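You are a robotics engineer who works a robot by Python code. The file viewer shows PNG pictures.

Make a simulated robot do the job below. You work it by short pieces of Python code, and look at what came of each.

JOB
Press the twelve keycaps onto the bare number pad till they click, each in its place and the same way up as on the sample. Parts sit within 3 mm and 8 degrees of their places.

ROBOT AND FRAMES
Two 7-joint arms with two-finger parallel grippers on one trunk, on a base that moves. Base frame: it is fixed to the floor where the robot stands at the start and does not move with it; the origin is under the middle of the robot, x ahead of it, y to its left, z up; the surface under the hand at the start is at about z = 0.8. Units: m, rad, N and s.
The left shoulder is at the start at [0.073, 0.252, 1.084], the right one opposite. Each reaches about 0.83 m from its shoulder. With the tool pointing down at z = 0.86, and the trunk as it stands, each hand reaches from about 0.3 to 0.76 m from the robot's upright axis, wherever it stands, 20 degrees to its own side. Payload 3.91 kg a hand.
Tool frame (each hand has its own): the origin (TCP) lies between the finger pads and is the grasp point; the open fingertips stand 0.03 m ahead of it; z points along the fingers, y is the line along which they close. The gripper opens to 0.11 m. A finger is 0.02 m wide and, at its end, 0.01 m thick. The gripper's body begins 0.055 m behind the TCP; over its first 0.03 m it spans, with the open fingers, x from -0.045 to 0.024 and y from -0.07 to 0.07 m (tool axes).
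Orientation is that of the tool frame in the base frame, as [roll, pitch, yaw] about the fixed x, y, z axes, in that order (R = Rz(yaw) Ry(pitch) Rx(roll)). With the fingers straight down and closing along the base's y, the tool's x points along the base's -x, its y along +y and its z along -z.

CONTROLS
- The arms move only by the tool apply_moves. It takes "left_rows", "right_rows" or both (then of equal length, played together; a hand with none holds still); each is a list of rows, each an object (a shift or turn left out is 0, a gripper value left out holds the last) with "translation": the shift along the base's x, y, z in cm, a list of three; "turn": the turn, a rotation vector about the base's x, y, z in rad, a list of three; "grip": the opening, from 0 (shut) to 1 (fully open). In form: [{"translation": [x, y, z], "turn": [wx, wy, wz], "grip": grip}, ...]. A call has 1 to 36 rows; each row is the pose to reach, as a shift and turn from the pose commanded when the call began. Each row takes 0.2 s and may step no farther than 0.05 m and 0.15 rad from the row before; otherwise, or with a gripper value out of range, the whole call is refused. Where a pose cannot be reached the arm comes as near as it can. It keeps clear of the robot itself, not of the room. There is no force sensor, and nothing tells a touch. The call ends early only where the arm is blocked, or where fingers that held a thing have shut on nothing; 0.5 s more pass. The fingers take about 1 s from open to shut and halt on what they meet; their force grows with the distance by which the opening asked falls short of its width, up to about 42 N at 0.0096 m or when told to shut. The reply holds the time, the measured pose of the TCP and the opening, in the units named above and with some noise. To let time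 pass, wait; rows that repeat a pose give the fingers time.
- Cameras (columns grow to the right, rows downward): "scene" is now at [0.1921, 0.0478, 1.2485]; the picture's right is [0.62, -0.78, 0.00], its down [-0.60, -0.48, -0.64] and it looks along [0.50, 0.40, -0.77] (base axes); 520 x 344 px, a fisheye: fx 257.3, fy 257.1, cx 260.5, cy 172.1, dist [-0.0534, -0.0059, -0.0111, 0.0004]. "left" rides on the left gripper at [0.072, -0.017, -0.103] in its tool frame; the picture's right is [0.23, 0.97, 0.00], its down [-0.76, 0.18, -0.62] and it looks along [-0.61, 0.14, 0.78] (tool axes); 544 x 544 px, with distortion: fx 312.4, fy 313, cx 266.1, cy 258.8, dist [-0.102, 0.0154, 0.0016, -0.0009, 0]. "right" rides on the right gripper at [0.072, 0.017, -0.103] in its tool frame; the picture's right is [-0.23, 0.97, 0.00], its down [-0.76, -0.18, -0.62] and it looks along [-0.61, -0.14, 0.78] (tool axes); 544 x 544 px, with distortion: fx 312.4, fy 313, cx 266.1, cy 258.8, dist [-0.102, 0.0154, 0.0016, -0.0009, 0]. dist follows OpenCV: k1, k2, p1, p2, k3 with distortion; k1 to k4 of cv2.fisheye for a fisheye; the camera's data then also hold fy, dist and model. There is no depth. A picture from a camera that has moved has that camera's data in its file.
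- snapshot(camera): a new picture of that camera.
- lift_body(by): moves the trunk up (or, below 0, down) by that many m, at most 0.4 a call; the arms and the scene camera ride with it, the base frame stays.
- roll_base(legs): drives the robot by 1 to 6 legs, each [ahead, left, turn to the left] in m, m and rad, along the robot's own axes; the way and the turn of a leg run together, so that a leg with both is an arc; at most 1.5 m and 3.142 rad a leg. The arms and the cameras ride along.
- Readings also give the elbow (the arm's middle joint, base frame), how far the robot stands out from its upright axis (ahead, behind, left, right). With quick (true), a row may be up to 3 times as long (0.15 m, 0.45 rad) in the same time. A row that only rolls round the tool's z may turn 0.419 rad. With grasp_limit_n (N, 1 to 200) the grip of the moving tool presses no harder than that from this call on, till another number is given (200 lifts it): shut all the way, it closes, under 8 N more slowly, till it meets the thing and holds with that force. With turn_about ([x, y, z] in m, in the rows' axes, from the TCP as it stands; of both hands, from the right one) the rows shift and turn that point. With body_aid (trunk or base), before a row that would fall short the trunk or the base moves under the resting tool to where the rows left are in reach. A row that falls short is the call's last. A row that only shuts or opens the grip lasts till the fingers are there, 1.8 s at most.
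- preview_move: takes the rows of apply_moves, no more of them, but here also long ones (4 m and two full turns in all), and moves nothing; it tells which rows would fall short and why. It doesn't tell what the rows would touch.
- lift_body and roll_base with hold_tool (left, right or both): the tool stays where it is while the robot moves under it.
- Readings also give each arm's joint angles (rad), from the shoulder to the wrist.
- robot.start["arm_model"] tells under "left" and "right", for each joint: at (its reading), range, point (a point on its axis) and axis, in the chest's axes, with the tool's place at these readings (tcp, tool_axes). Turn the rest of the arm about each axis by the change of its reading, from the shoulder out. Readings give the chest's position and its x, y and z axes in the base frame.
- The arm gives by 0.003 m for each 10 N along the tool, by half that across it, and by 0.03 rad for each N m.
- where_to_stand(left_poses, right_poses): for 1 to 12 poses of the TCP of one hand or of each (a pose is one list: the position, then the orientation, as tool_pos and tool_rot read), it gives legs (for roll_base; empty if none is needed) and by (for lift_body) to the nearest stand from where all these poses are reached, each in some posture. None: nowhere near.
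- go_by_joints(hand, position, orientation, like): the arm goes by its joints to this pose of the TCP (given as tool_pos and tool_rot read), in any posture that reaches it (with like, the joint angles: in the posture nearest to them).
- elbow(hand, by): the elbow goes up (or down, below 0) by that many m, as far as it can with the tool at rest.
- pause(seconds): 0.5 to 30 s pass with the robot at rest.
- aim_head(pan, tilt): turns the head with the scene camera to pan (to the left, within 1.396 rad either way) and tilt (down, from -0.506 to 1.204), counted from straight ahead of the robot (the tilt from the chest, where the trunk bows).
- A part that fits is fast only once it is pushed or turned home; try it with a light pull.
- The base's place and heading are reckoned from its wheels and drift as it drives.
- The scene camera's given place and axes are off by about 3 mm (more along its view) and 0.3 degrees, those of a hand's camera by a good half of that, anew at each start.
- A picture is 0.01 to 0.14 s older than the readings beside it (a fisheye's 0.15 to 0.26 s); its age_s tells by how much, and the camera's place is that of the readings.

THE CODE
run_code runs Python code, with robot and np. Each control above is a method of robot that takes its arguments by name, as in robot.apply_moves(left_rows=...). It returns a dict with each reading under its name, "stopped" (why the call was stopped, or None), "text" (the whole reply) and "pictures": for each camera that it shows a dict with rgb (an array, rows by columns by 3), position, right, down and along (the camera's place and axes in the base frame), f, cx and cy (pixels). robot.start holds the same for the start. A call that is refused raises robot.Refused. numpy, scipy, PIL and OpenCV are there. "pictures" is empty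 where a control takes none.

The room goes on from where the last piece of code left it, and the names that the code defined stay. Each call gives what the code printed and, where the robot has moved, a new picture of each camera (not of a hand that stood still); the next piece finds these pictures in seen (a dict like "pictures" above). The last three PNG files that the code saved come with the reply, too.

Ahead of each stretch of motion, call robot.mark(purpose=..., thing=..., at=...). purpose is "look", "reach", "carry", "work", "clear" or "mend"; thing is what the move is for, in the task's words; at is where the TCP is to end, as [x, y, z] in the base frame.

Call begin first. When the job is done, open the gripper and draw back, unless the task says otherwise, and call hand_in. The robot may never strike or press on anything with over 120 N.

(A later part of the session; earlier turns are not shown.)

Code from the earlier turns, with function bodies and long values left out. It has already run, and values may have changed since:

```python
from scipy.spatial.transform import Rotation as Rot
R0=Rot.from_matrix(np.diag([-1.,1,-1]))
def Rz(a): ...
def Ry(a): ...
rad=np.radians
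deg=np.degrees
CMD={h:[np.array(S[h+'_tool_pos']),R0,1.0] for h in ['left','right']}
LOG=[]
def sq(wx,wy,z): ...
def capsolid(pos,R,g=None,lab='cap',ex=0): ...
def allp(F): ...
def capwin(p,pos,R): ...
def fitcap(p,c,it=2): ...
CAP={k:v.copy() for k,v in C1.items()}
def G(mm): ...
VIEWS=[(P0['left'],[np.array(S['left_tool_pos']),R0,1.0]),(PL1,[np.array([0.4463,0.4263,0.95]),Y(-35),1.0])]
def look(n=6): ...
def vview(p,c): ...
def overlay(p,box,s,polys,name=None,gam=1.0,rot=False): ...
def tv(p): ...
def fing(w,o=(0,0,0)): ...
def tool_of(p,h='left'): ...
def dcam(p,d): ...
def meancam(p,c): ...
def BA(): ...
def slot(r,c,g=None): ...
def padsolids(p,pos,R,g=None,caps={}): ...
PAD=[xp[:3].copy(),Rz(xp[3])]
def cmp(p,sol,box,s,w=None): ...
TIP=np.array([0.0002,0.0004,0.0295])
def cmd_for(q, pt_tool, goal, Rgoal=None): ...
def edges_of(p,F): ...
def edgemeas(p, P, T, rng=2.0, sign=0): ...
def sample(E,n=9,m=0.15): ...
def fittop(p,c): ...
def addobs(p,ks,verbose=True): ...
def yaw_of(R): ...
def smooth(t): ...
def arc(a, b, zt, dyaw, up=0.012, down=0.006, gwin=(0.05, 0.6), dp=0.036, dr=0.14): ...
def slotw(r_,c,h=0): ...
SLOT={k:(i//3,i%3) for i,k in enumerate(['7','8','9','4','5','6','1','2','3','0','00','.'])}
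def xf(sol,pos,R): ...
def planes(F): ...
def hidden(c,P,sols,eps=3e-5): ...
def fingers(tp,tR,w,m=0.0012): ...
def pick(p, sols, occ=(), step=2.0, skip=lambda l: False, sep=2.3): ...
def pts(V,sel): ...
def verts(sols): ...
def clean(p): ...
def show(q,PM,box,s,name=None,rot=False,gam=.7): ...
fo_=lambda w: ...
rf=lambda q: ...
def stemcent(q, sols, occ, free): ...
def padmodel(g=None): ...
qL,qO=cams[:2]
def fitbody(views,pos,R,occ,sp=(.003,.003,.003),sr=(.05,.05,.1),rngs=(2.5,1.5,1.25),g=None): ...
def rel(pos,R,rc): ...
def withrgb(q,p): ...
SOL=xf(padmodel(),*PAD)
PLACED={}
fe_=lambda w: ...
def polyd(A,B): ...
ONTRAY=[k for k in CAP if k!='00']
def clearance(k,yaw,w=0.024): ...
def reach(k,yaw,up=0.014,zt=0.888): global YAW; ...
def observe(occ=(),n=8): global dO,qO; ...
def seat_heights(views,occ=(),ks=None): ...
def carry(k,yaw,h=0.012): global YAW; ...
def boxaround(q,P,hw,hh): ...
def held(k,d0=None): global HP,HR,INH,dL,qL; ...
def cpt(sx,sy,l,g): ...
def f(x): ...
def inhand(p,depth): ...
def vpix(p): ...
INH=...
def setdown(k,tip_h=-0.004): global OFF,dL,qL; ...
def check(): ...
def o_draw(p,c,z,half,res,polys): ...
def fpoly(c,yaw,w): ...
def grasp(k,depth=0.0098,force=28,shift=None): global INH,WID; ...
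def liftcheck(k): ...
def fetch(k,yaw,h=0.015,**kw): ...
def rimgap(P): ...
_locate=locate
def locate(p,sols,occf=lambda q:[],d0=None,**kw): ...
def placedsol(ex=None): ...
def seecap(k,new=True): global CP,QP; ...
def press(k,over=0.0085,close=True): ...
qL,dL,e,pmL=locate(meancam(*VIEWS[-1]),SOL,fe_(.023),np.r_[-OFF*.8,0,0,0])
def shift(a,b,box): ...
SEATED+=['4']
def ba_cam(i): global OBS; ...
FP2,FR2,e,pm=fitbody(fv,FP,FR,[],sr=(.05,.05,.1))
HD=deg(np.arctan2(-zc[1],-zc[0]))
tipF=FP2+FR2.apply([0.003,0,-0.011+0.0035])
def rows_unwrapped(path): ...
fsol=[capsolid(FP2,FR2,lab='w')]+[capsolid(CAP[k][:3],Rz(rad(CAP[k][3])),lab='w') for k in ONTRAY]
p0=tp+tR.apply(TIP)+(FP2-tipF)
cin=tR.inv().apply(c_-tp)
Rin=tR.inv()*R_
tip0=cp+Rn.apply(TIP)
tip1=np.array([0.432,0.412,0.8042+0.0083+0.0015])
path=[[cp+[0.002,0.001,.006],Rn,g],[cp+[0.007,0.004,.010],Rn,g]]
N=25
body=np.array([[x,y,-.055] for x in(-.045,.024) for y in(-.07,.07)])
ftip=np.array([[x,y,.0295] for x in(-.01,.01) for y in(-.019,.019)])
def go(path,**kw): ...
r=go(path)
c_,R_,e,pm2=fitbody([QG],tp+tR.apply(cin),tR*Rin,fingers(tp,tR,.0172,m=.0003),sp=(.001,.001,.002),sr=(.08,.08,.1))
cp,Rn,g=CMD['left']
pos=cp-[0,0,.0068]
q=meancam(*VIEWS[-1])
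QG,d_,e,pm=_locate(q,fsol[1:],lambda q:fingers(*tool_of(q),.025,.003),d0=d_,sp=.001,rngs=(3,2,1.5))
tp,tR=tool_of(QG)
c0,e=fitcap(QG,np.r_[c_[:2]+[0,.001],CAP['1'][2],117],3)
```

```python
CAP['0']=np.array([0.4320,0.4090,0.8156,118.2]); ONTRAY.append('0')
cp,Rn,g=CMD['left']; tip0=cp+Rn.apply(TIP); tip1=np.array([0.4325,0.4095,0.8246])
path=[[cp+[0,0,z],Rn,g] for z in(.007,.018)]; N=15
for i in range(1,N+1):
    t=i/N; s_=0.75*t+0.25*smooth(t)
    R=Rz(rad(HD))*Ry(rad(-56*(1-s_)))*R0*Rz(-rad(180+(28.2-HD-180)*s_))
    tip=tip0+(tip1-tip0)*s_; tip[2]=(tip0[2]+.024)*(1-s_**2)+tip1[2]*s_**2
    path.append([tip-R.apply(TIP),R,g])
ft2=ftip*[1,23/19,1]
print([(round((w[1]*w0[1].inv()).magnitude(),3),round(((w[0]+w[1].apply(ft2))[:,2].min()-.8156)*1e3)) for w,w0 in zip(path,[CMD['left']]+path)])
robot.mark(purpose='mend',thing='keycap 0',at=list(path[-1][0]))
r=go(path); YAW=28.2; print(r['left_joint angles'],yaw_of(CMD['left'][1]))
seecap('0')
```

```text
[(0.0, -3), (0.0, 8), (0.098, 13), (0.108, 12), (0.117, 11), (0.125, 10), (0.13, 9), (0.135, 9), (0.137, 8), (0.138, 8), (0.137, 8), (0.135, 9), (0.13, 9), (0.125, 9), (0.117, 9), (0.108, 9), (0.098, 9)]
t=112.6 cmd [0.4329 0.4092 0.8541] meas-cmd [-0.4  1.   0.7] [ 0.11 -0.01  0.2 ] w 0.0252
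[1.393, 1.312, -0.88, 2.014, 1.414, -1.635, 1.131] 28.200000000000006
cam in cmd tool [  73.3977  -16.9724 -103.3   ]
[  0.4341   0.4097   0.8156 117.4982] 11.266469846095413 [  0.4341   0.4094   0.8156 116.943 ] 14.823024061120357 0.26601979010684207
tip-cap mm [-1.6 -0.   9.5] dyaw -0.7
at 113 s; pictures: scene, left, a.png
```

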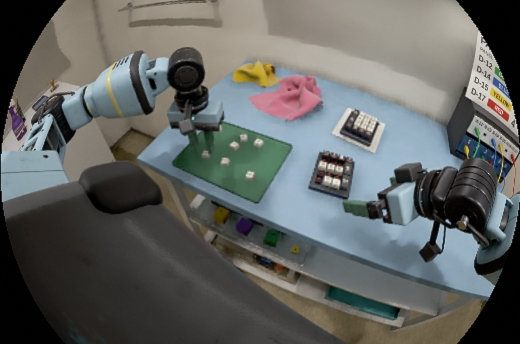

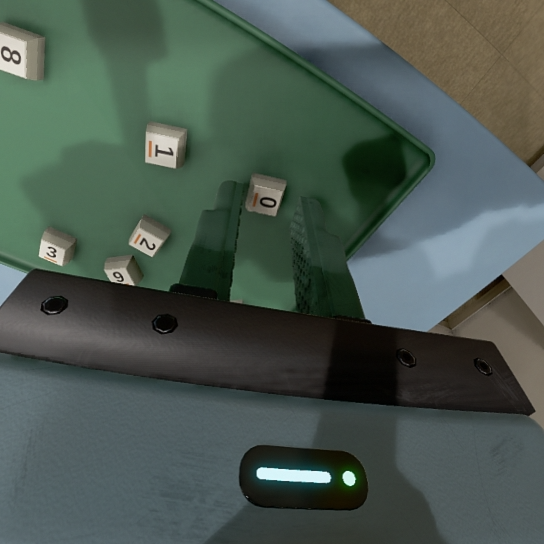

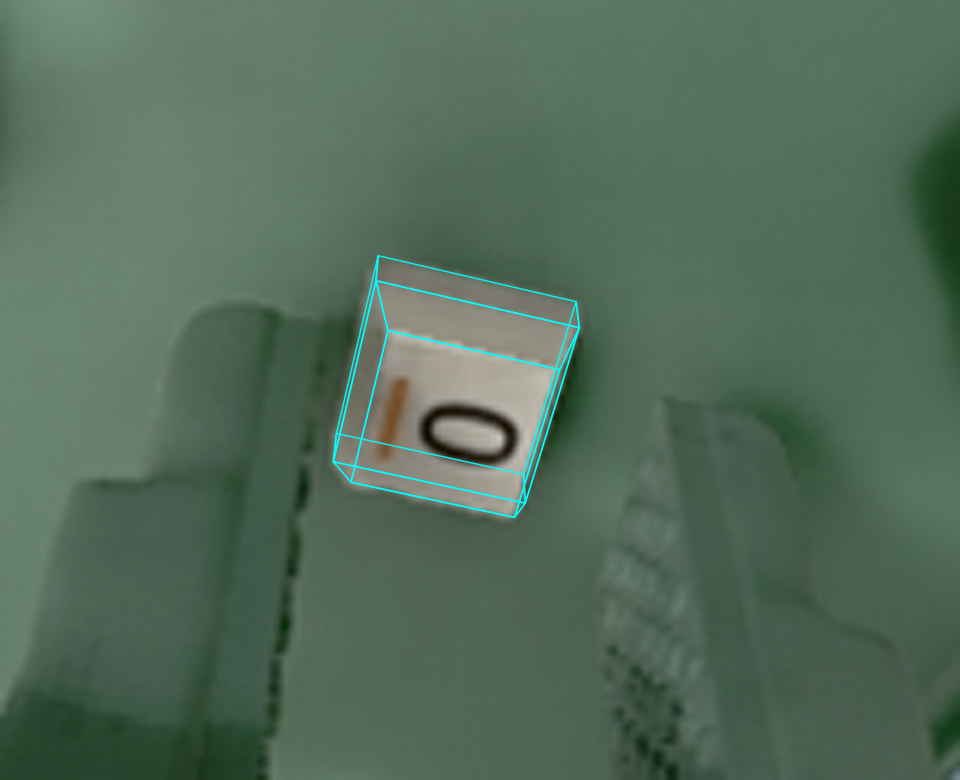

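```python
OFF=np.array([0.0003,0.0019,-0.0005])
fetch('0',-72.1,depth=0.0097)
```

```text
t=113.5 cmd [0.4345 0.4093 0.8349] meas-cmd [-0.9 -0.3  0.7] [0.05 0.09 0.2 ] w 0.0252
t=114.4 cmd [0.4345 0.4093 0.8349] meas-cmd [-1.  -0.2  1.1] [ 0.11 -0.01  0.2 ] w 0.017
cam in cmd tool [  73.4261  -17.4597 -103.1   ]
in hand [ 1.13 -0.07] 90.3 15.06 0.16 [265.54 220.76]
t=115.1 cmd [0.4345 0.4093 0.8389] meas-cmd [ 0.2  0.4 -1. ] [ 0.11 -0.01  0.2 ] w 0.0168
cam in cmd tool [  73.0353  -16.3077 -101.9   ]
in hand [ 1.13 -0.05] 90.8 15.03 0.17 [265.59 220.77]
t=118.7 cmd [0.5288 0.1563 0.868 ] meas-cmd [-1.4 -0.2 -1.6] [0.06 0.18 0.16] w 0.0168
16 rows [1.848, 0.585, -1.293, 1.716, 1.372, -1.731, -0.169]
cam in cmd tool [  73.0825  -18.6966 -100.5581]
left [-0.1 -1.8  0.3 -0.3  0.2  0.1] (330, 709, 0.14)
observer [ 0.   0.3  0.1 -0.   0.4 -0. ] (244, 565, 0.14)
predicted [-0.88  0.73 13.2 ] [-0.   0.1  0.1]
cap [-1.13 -0.29 14.38] [ 2.7 -1.7  0.7] 0.12 in tool [-1.12  0.04 18.92] mouth [-0.8   0.23  3.4 ]
at 119 s; pictures: scene, left, c.png, a.png, b.png
```

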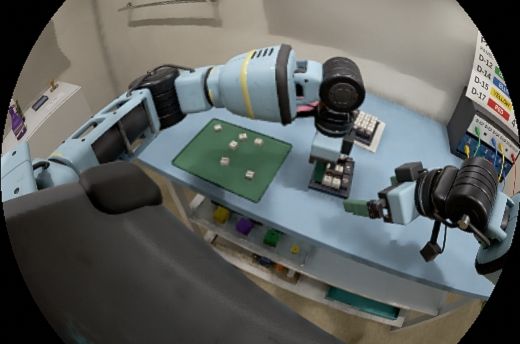

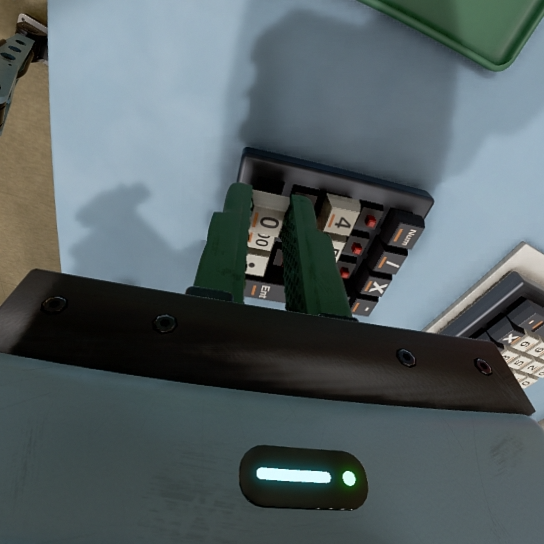

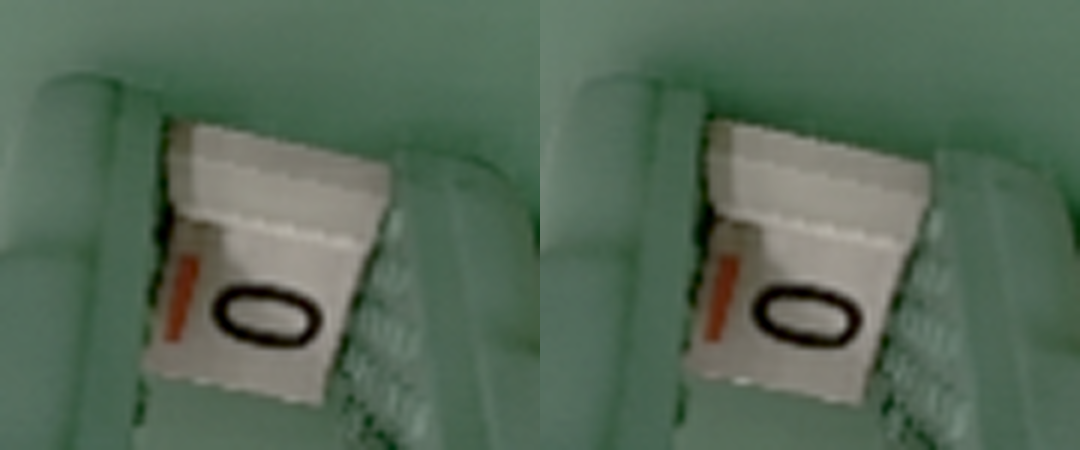

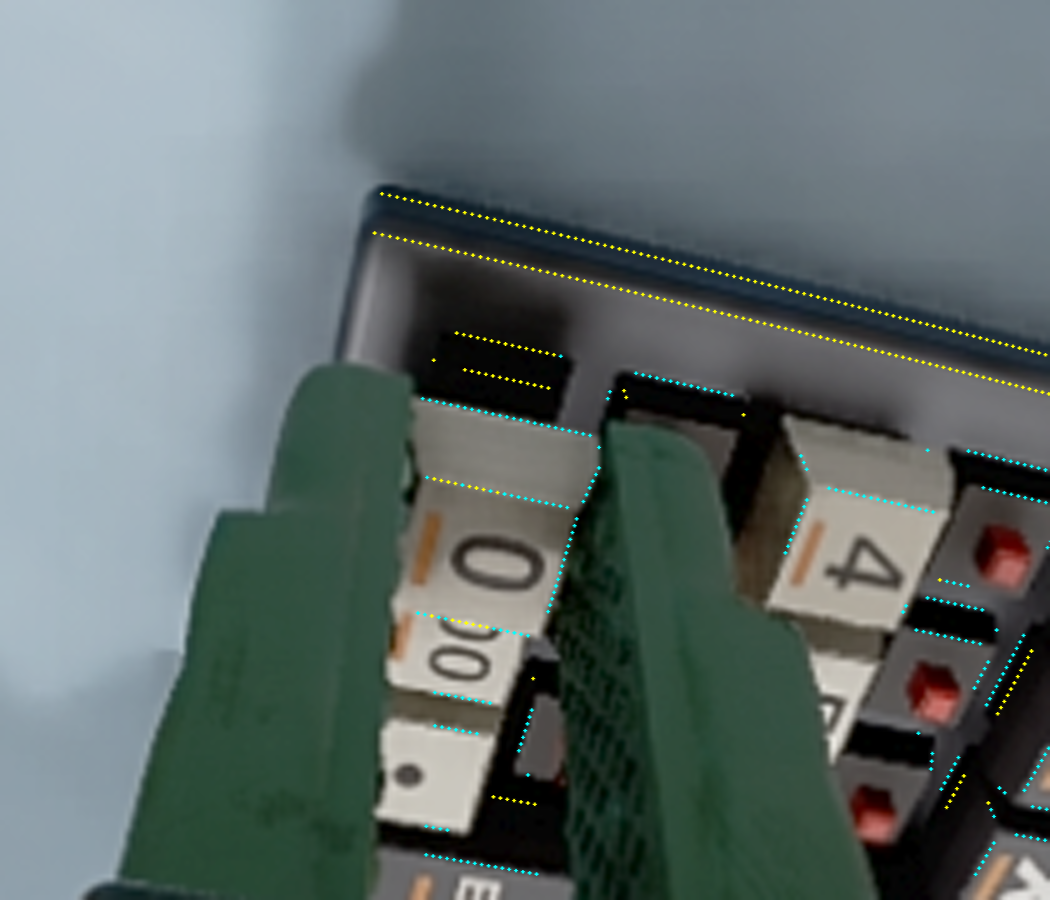

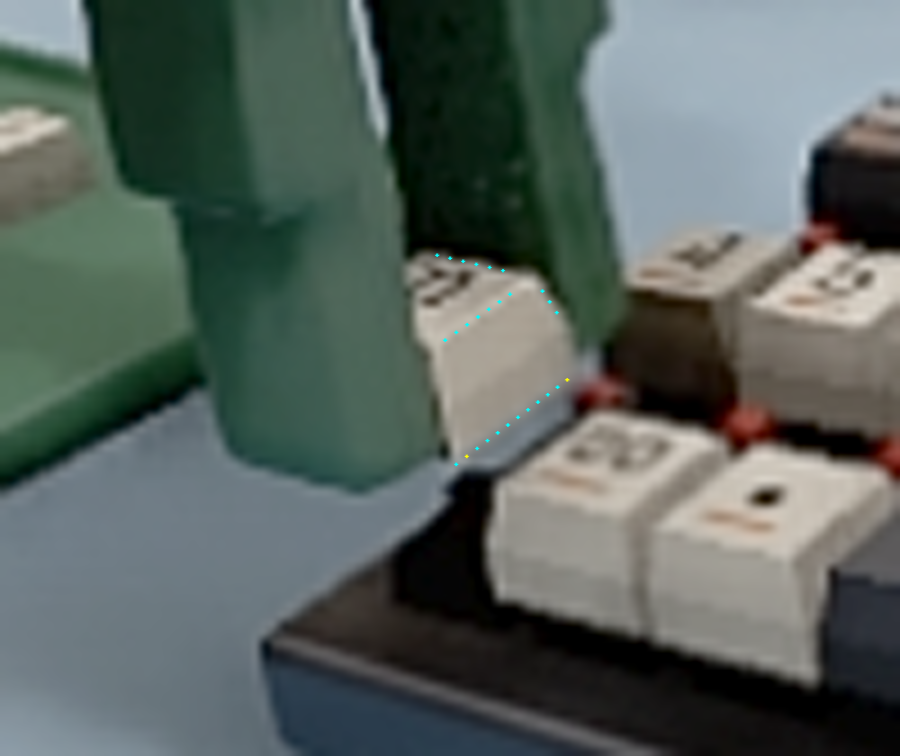

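```python
def press(k,over=0.0085):
    pos,Rn=cmd_for(qL,TIP,slotw(*SLOT[k],0.006-over)+[-0.0007,0,0]); cp=CMD['left'][0]; pos[2]=np.clip(pos[2],0.8535,0.8548)
    robot.mark(purpose='work',thing='keycap '+k,at=list(pos))
    r=go([[cp,Rn,0]]+[[np.r_[pos[:2],cp[2]+(pos[2]-cp[2])*s_],Rn,0] for s_ in(.25,.5,.78,1)])
if setdown('0',-0.004):
    press('0')
    reach('7',CAP['7'][3]-180)
    check(); seecap('7')
```

```text
OFF [1.3593 1.4763 1.3008]
t=119.7 cmd [0.5297 0.1569 0.8602] meas-cmd [-1.   0.7 -2.2] [0.1  0.06 0.33] w 0.0168
t=121.1 cmd [0.5297 0.1569 0.8697] meas-cmd [-2.5 -0.  -0.8] [ 0.04  0.05 -0.01] w 0.0225
cam in cmd tool [  71.651   -16.9427 -102.8572]
observer [ 0.1 -0.1 -0.  -0.1  0.2  0.2] (251, 571, 0.14)
0 [ 0.33 -0.17  1.17] [ 1.8  2.4 -5.3] 0.21
tip (array([1.19, 0.69, 6.59]), array([ -0.1,  -0. , -90.2])) (401, 774, 0.13)
at 121 s; pictures: scene, left, a.png, b.png
```

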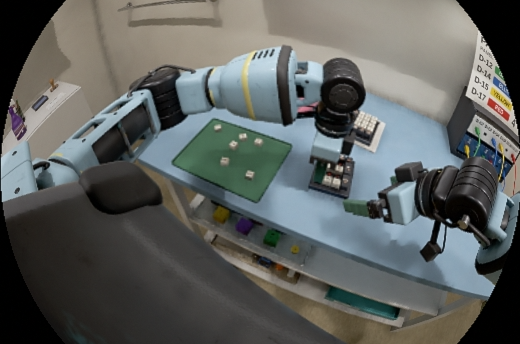

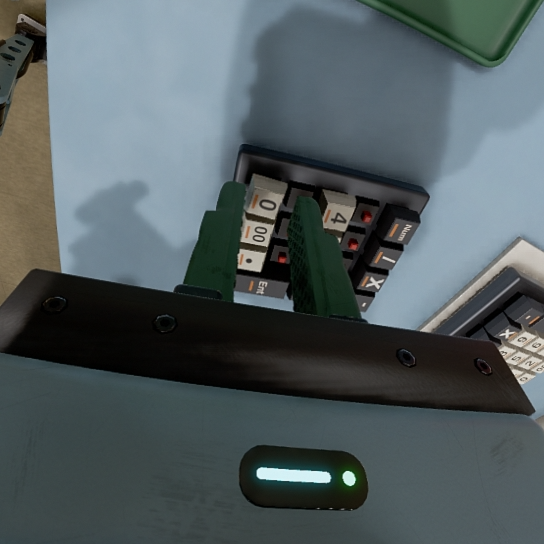

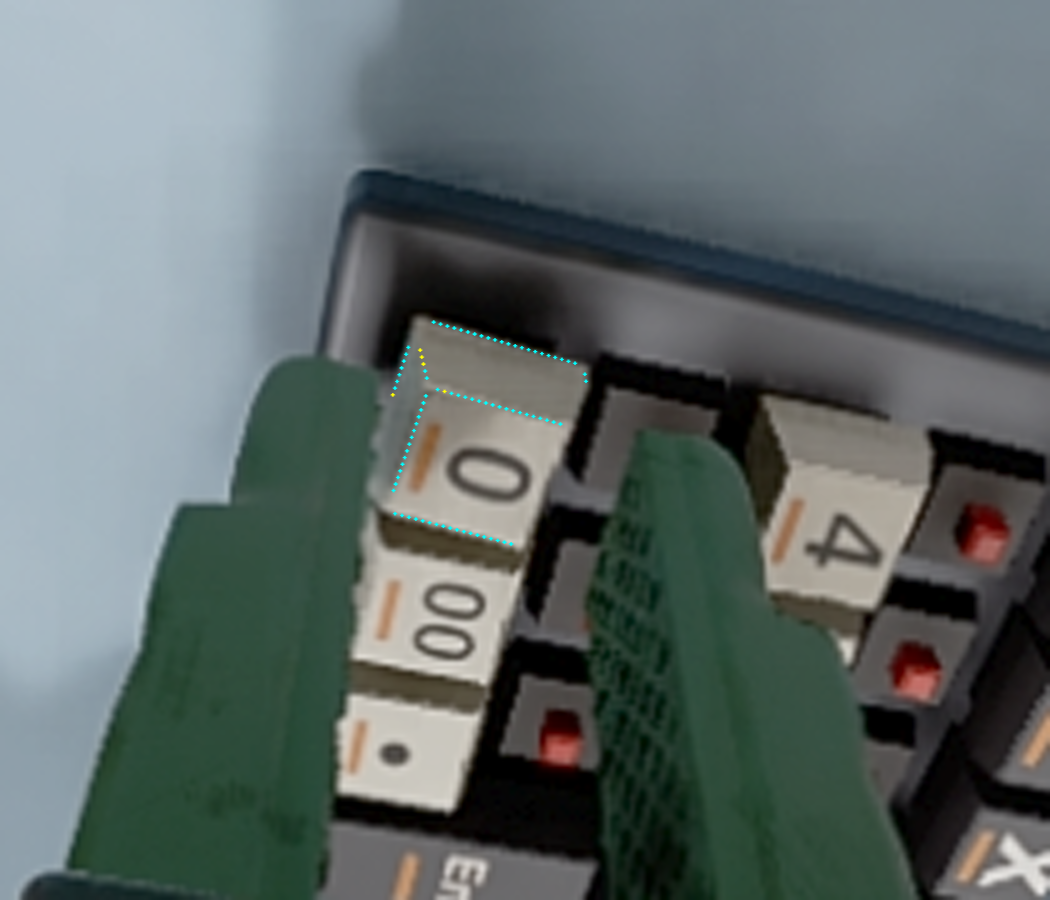

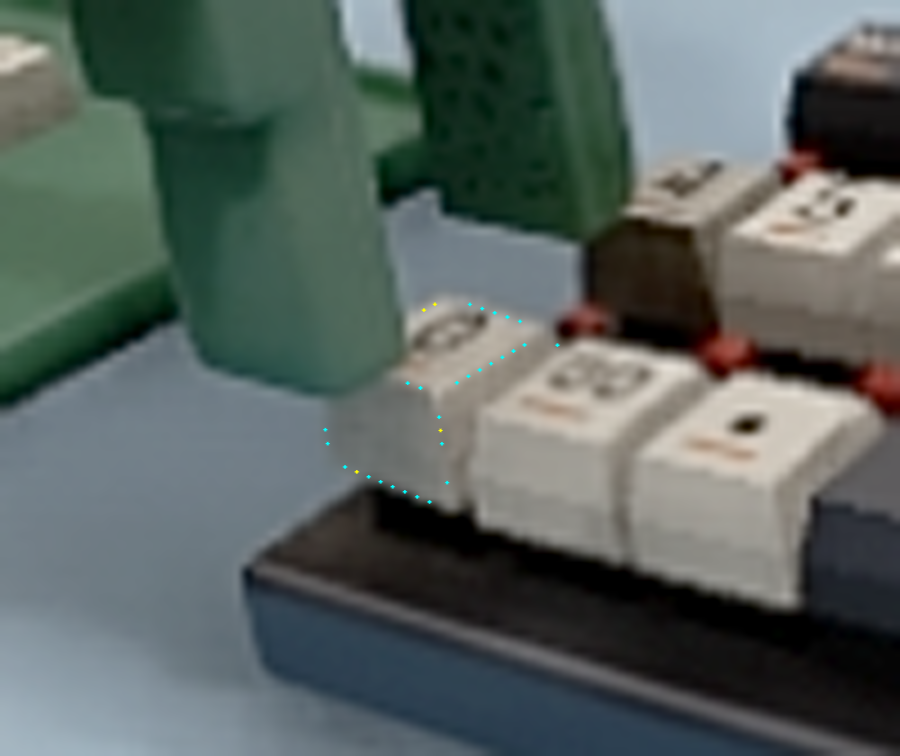

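```python
def check():
    observe(); pms=[]
    for k in PLACED:
        oc=SOL+placedsol([k])
        cpz,cR,e,pm=fitbody([qO],slotw(*SLOT[k],.0067),PAD[1],oc,sp=(.0001,.0001,.003),sr=(.005,.005,.2)); d,a=rel(cpz,cR,SLOT[k]); print(f'{k}: h{d[2]} yaw{a[2]}',end=' | ')
        PLACED[k]=(cpz,cR); pms+=pm[0]
        if d[2]<0.45 and k not in SEATED: SEATED.append(k)
    print(); show(qO,pms,(215,125,345,220),8,'b.png',True)
press('0')
reach('7',CAP['7'][3]-180)
check(); seecap('7')
```

```text
t=123.1 cmd [0.5281 0.1559 0.8547] meas-cmd [-1.3  0.7  8.1] [-0.05 -0.41  0.05] w 0.0
clearance (np.float64(41.5), '9')
t=126.0 cmd [0.5164 0.4535 0.8541] meas-cmd [ 0.   1.4 -0.5] [-0.22 -0.12 -0.05] w 0.0241
13 rows [1.735, 1.169, -1.189, 1.6, 1.429, -1.606, -0.293]
observer [ 0.1 -0.2 -0.3  0.4 -0.5 -0.1] (287, 575, 0.13)
00: h0.15 yaw1.2 | 6: h0.18 yaw0.0 | .: h0.18 yaw1.2 | 5: h0.04 yaw1.2 | 4: h-0.05 yaw1.5 | 0: h0.04 yaw-3.8 | 
cam in cmd tool [  72.2209  -14.5376 -101.5166]
[  0.5188   0.4524   0.8156 139.9594] 10.530821146658056 [  0.5186   0.4525   0.8156 140.1633] 14.449255963936336 0.3131299825839133
tip-cap mm [-2.2  1.5  9.5] dyaw -0.2
at 126 s; pictures: scene, left, b.png, a.png
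```

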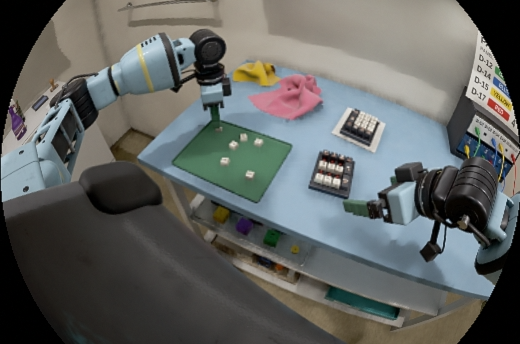

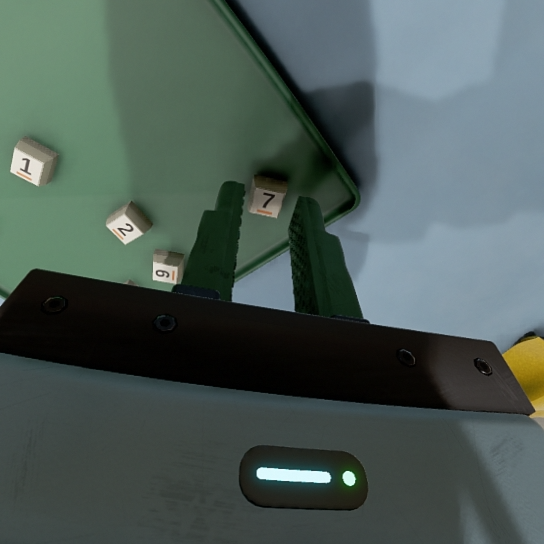

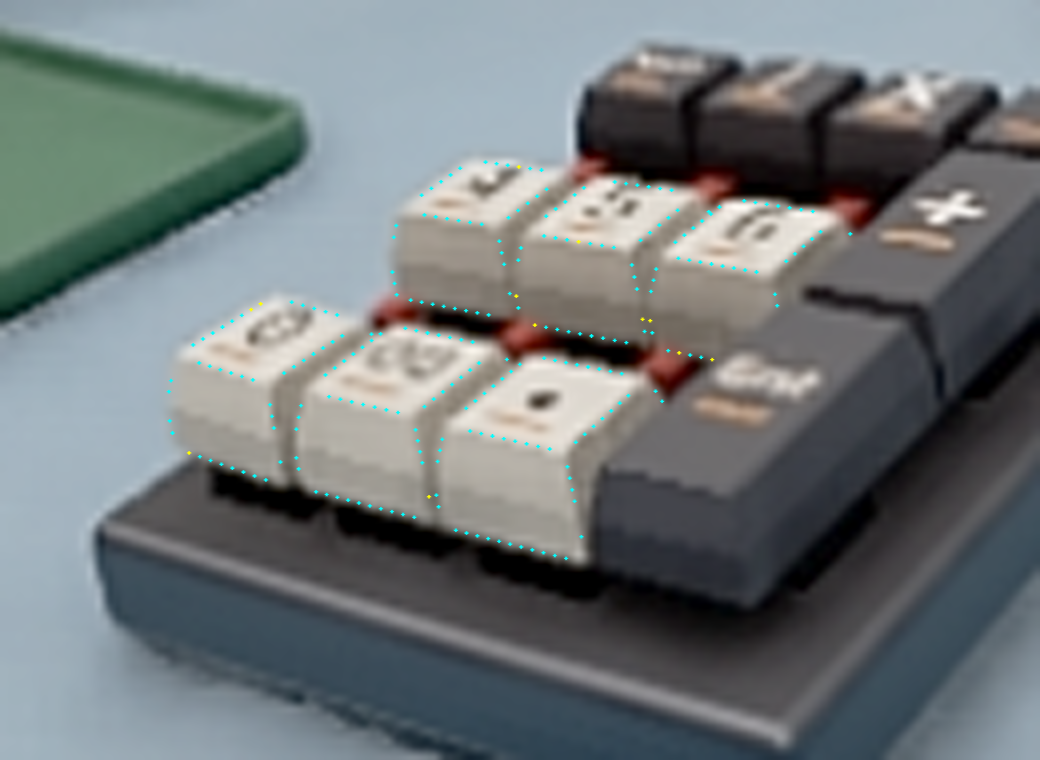

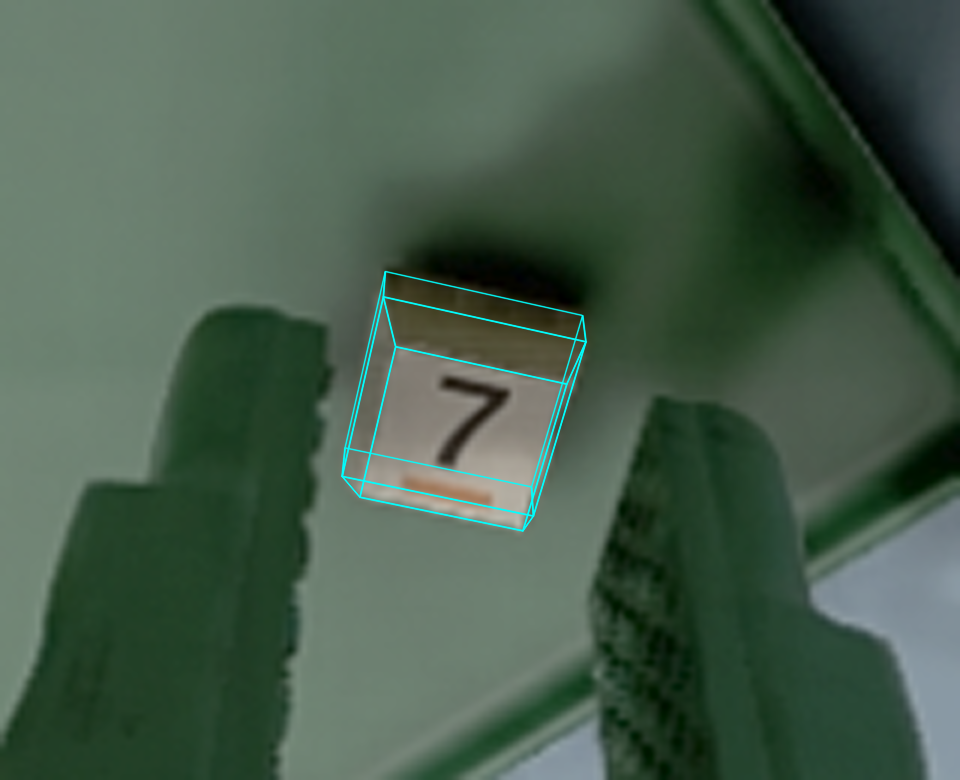

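```python
for k in ['1','2']:
    c=fitcap(QP,CAP[k]+[.002,-.001,0,0])[0]; print(k,c-CAP[k])
for k in ONTRAY: CAP[k]+=[0.0018,-0.0005,0,0]
OFF=np.array([0.0003,0.001,-0.0003])
fetch('7',-162.1,depth=0.0094)
```

```text
1 [ 0.001  -0.0001  0.     -0.112 ]
2 [ 0.0012 -0.0005  0.     -0.2776]
t=127.0 cmd [0.5186 0.4521 0.8352] meas-cmd [-0.8 -0.3  1.2] [-0.16 -0.16 -0.05] w 0.0241
t=127.8 cmd [0.5186 0.4521 0.8352] meas-cmd [-0.8 -0.2  1.2] [-0.16 -0.16 -0.05] w 0.0169
cam in cmd tool [  73.035   -17.4544 -104.    ]
in hand [0.22 0.15] 90.4 14.1 0.24 [266.45 219.18]
t=128.7 cmd [0.5186 0.4521 0.8392] meas-cmd [-1.  -0.5 -0.5] [-0.16 -0.16 -0.05] w 0.0167
cam in cmd tool [  73.981   -16.9395 -103.3   ]
in hand [0.23 0.15] 90.7 14.11 0.23 [266.45 219.2 ]
t=132.8 cmd [0.5835 0.1733 0.8685] meas-cmd [ 1.   0.  -2.6] [-0.38 -0.24  0.03] w 0.0167
19 rows [1.913, 0.534, -1.34, 1.468, 1.388, -1.674, -1.925]
cam in cmd tool [  73.6389  -16.7027 -103.5581]
left [-1.5 -0.5 -1.6  0.4 -0.1  0.6] (377, 672, 0.19)
observer [ 0.   0.5  0.   0.  -0.2  0.6] (297, 587, 0.17)
predicted [ 0.15  0.23 13.44] [-0.2 -0.1  0. ]
cap [-0.28  0.54 13.9 ] [-1.3 -3.8  0.2] 0.12 in tool [-0.54 -0.01 19.94] mouth [0.44 0.29 2.93]
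at 133 s; pictures: scene, left, c.png, a.png, b.png
```

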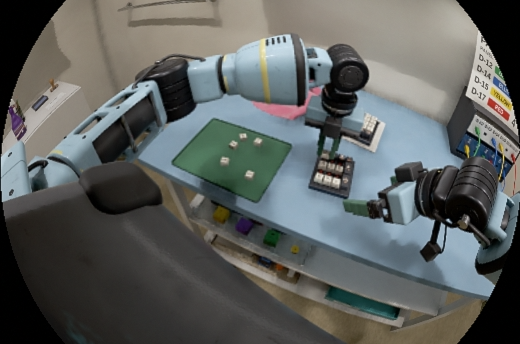

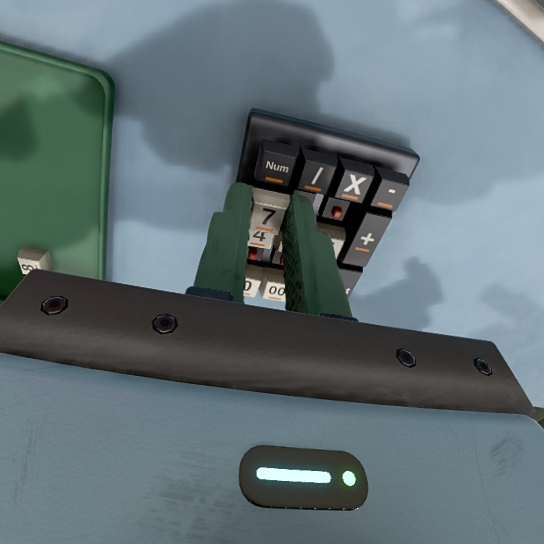

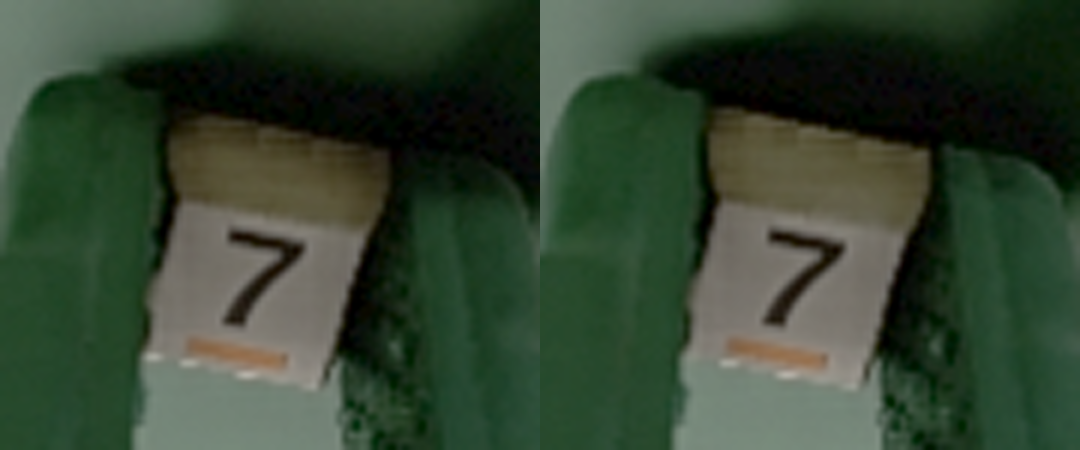

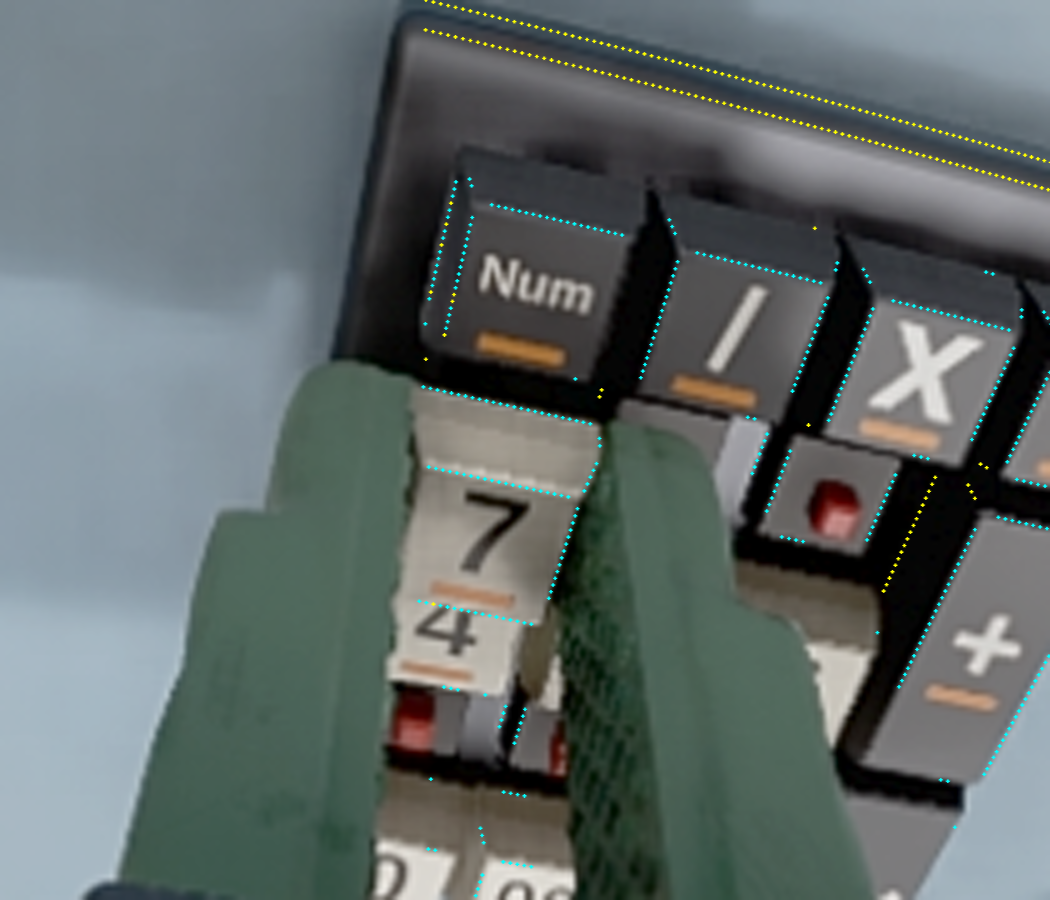

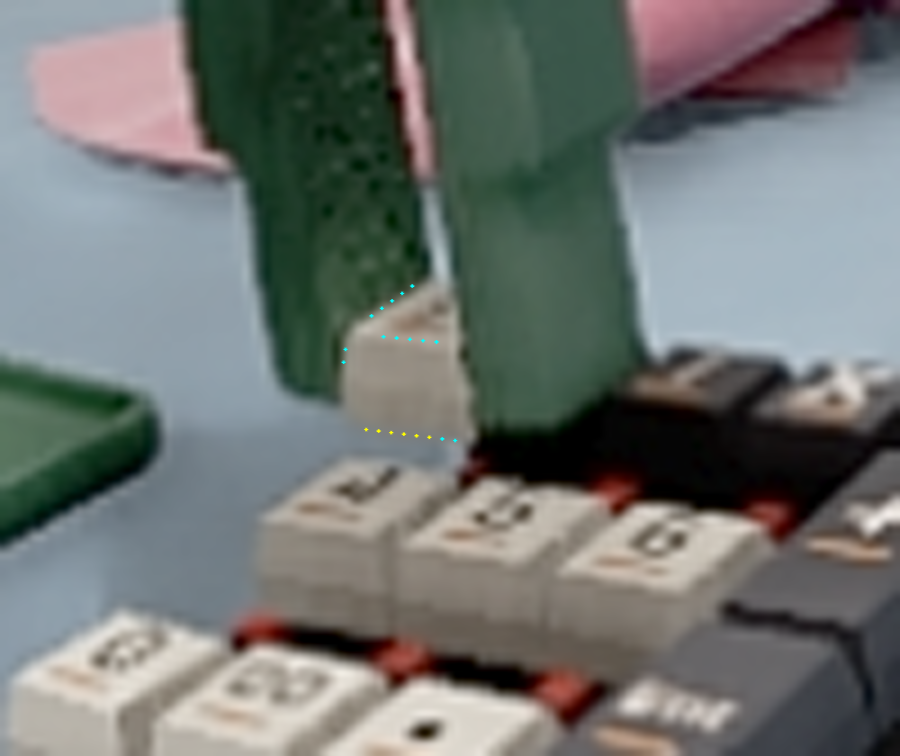

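```python
for k in ONTRAY: CAP[k]+=[-0.0006,0,0,0]
if setdown('7',-0.0027):
    press('7')
    reach('1',CAP['1'][3]-180)
    check(); seecap('1')
```

```text
OFF [0.2257 0.73   1.2608]
t=133.6 cmd [0.5839 0.1728 0.8615] meas-cmd [-1.3  0.2 -0.8] [-0.41 -0.13  0.09] w 0.0167
t=134.8 cmd [0.5839 0.1728 0.8697] meas-cmd [-0.4  1.1  1.5] [-0.03 -0.01  0.26] w 0.0231
cam in cmd tool [  73.4285  -16.1704 -103.3973]
observer [ 0.2 -0.4 -0.   0.1  0.1  0.4] (303, 594, 0.18)
7 [-0.18 -0.03  0.89] [ 1.8  2.6 -0.6] 0.12
tip (array([0.62, 0.08, 6.9 ]), array([  -0.4,   -0. , -179.9])) (373, 689, 0.22)
t=136.8 cmd [0.5826 0.1726 0.8543] meas-cmd [-1.4  0.3 10. ] [-0.16 -0.35  0.26] w 0.0
clearance (np.float64(20.8), '2')
t=140.5 cmd [0.4456 0.3548 0.8541] meas-cmd [-2.2 -0.1 -0.6] [-0.03 -0.06  0.19] w 0.0239
16 rows [1.702, 1.216, -1.211, 2.044, 1.435, -1.607, -0.269]
observer [ 0.  -0.2 -0.   0.5  0.3 -0.4] (308, 602, 0.14)
00: h0.17 yaw1.4 | 6: h0.19 yaw-0.3 | .: h0.2 yaw1.4 | 5: h0.01 yaw3.1 | 4: h-0.04 yaw3.1 | 0: h0.03 yaw-3.7 | 7: h0.05 yaw-2.8 | 
cam in cmd tool [  73.6424  -17.5933 -103.0166]
[  0.4481   0.3561   0.8156 118.598 ] 11.461524927452079 [  0.4483   0.3564   0.8156 117.6779] 14.441288553391502 0.1657916153444931
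tip-cap mm [-2.4 -1.1  9.5] dyaw -0.16
at 140 s; pictures: scene, left, b.png, a.png
```

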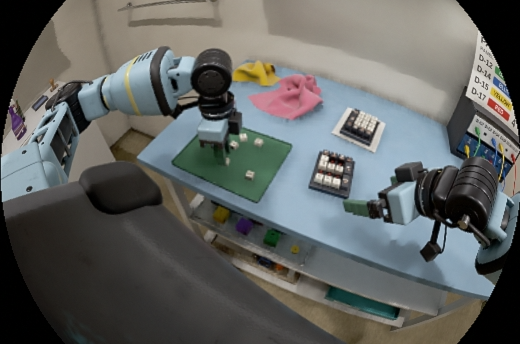

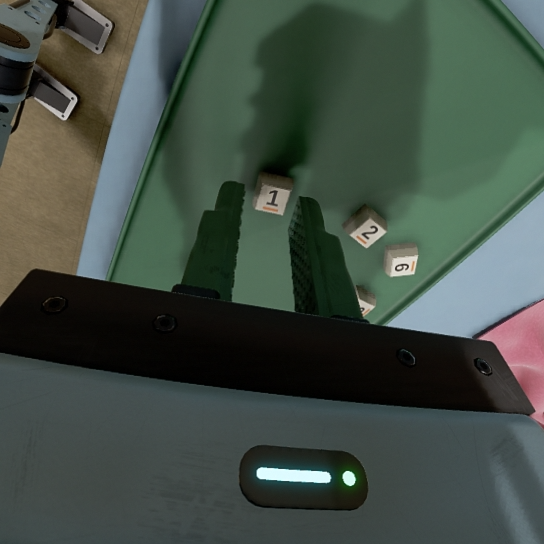

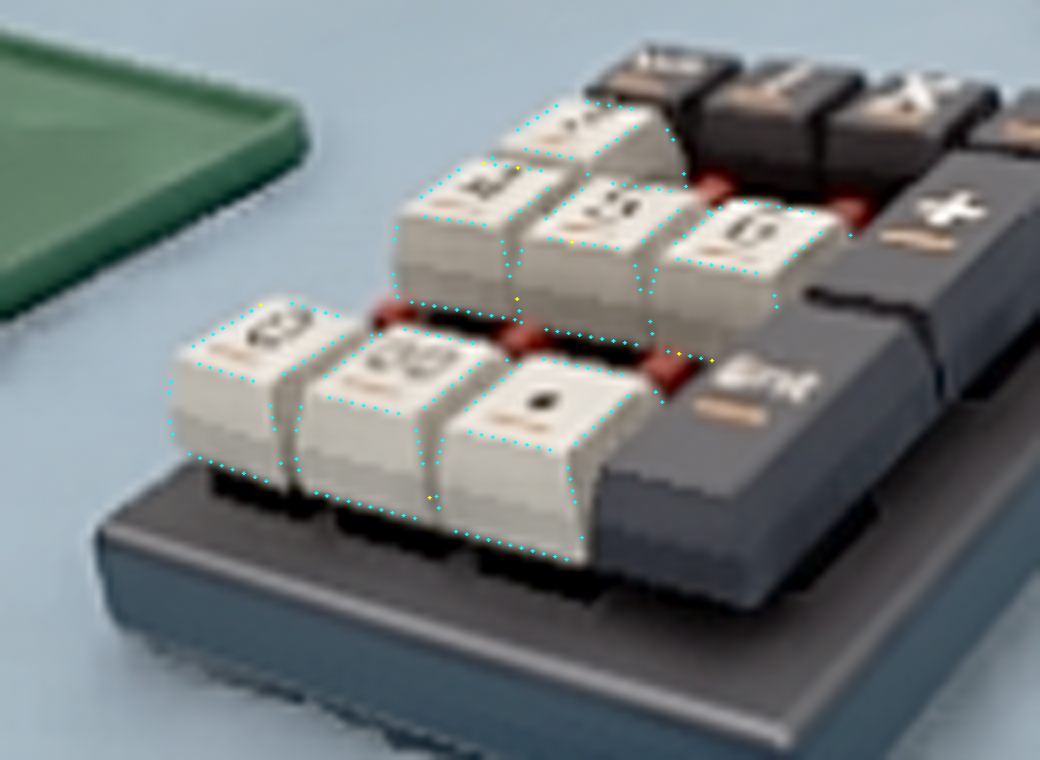

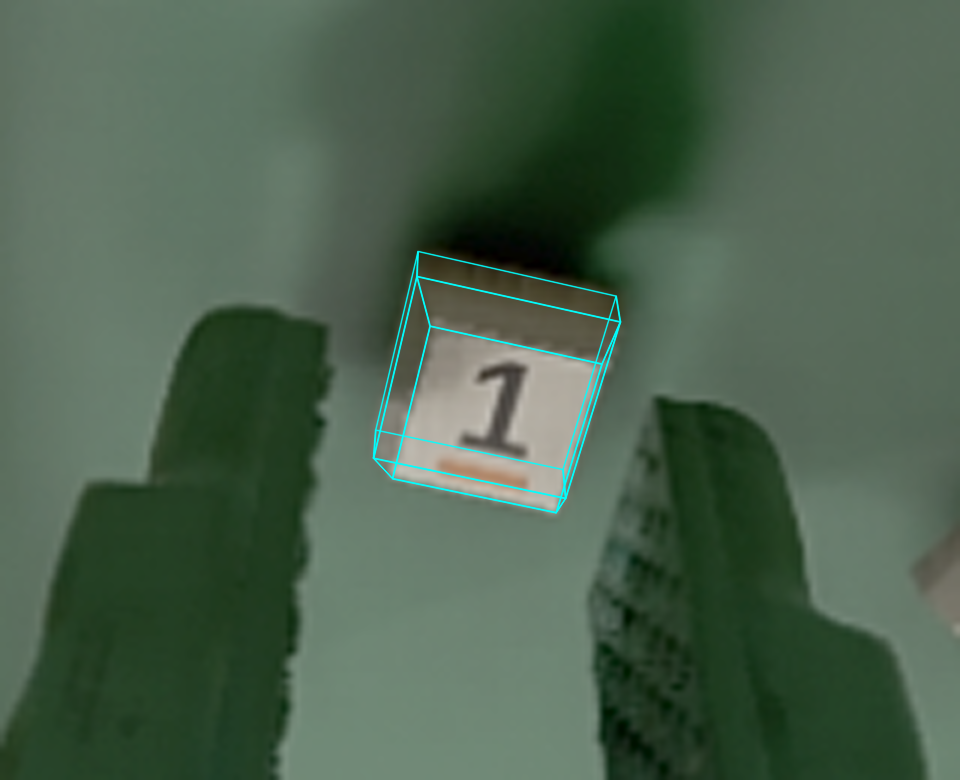

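```python
OFF=np.array([0.0005,0.001,0.0005])
fetch('1',-162.1,depth=0.0094)
```

```text
t=141.7 cmd [0.4479 0.3559 0.8352] meas-cmd [-1.1  0.8  0. ] [-0.03 -0.06  0.08] w 0.0239
t=142.5 cmd [0.4479 0.3559 0.8352] meas-cmd [-1.1  0.8  0. ] [-0.03 -0.06  0.08] w 0.0169
cam in cmd tool [  72.6554  -17.6715 -101.3   ]
in hand [-1.37  0.29] 89.8 14.41 0.26 [267.56 216.32]
t=143.3 cmd [0.4479 0.3559 0.8392] meas-cmd [-0.7  0.1 -0. ] [-0.03 -0.06  0.08] w 0.0169
cam in cmd tool [  73.3172  -17.4224 -102.    ]
in hand [-1.35  0.3 ] 89.9 14.39 0.24 [267.58 216.36]
t=147.0 cmd [0.5474 0.1616 0.8693] meas-cmd [-2.5 -0.8  0.1] [-0.02 -0.25  0.09] w 0.0168
16 rows [1.878, 0.572, -1.318, 1.637, 1.381, -1.703, -1.799]
cam in cmd tool [  72.5869  -16.8376 -102.6581]
left [-1.7 -0.6  0.2  0.5 -1.6 -1.6] (885, 1175, 0.23)
observer [-0.2  0.5  0.1 -0.4  0.   0.1] (271, 582, 0.16)
predicted [-0.42  0.41 15.39] [-0.1 -0.1 -0. ]
cap [ 1.27  0.46 16.82] [-0.2 -3.9  0.5] 0.13 in tool [ 1.59  0.26 18.97] mouth [2.01 0.41 5.84]
at 147 s; pictures: scene, left, c.png, a.png, b.png
```

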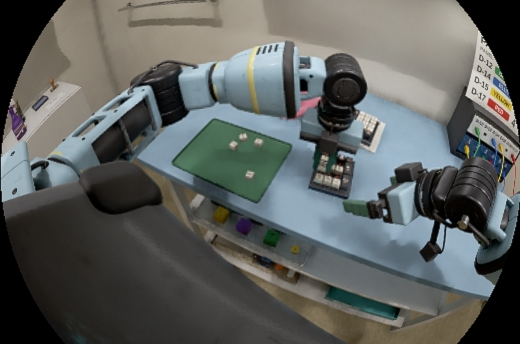

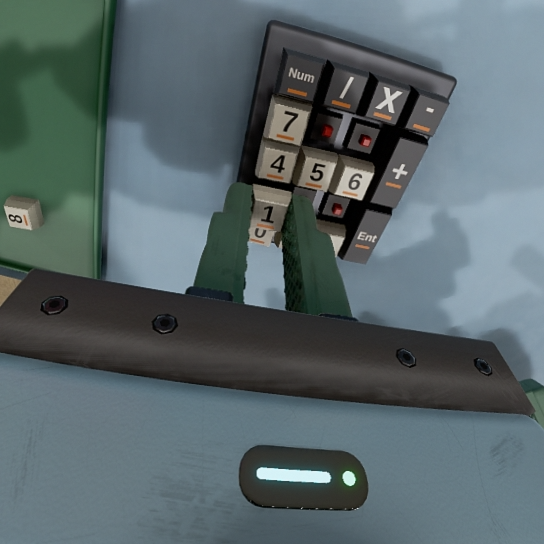

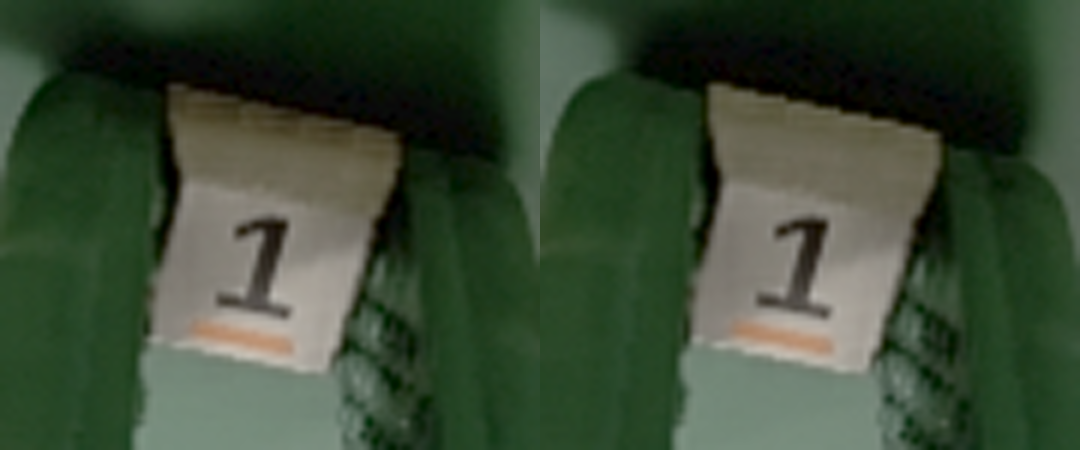

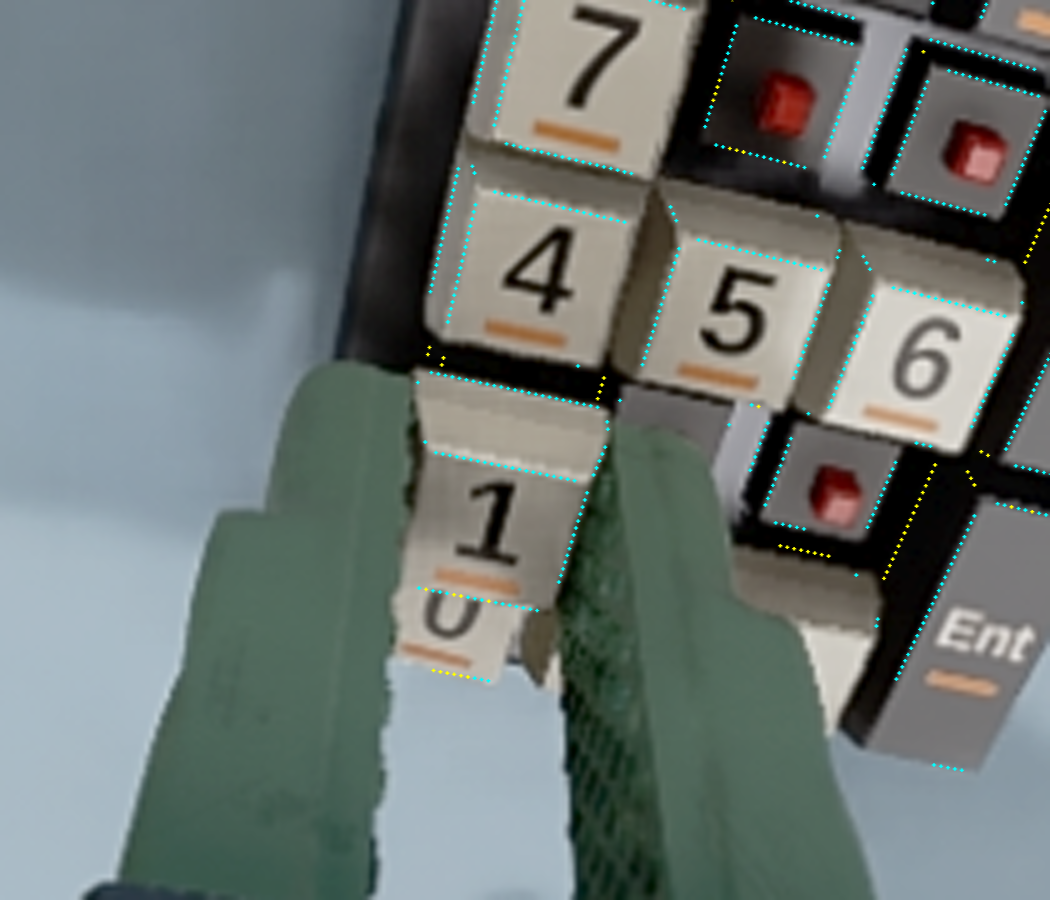

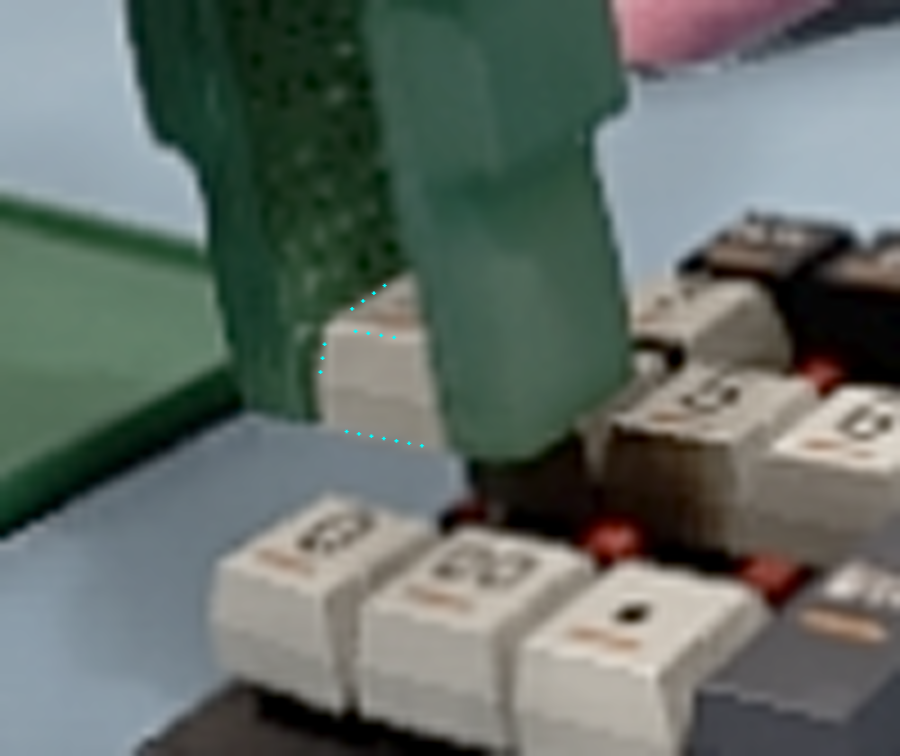

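```python
INH[0]+=0.0002
ok=setdown('1',-0.0003); print(ok)
```

```text
OFF [1.0305 0.7374 0.1099]
t=147.8 cmd [0.5461 0.1607 0.8628] meas-cmd [-1.8  0.1  0.3] [-0.13 -0.28  0.15] w 0.0168
t=148.9 cmd [0.5461 0.1607 0.8686] meas-cmd [-1.3 -0.1 -0.7] [-0.13 -0.28  0.15] w 0.023
cam in cmd tool [  72.626   -18.0697 -102.5482]
observer [ 0.2 -0.1 -0.1 -0.1  0.3 -0.2] (275, 579, 0.19)
1 [ 0.08 -0.09  0.85] [ 2.   3.1 -0.8] 0.1
tip (array([-1.96,  0.25,  5.46]), array([   0. ,   -0.1, -180. ])) (1081, 1364, 0.23)
True
at 149 s; pictures: scene, left, a.png, b.png
```

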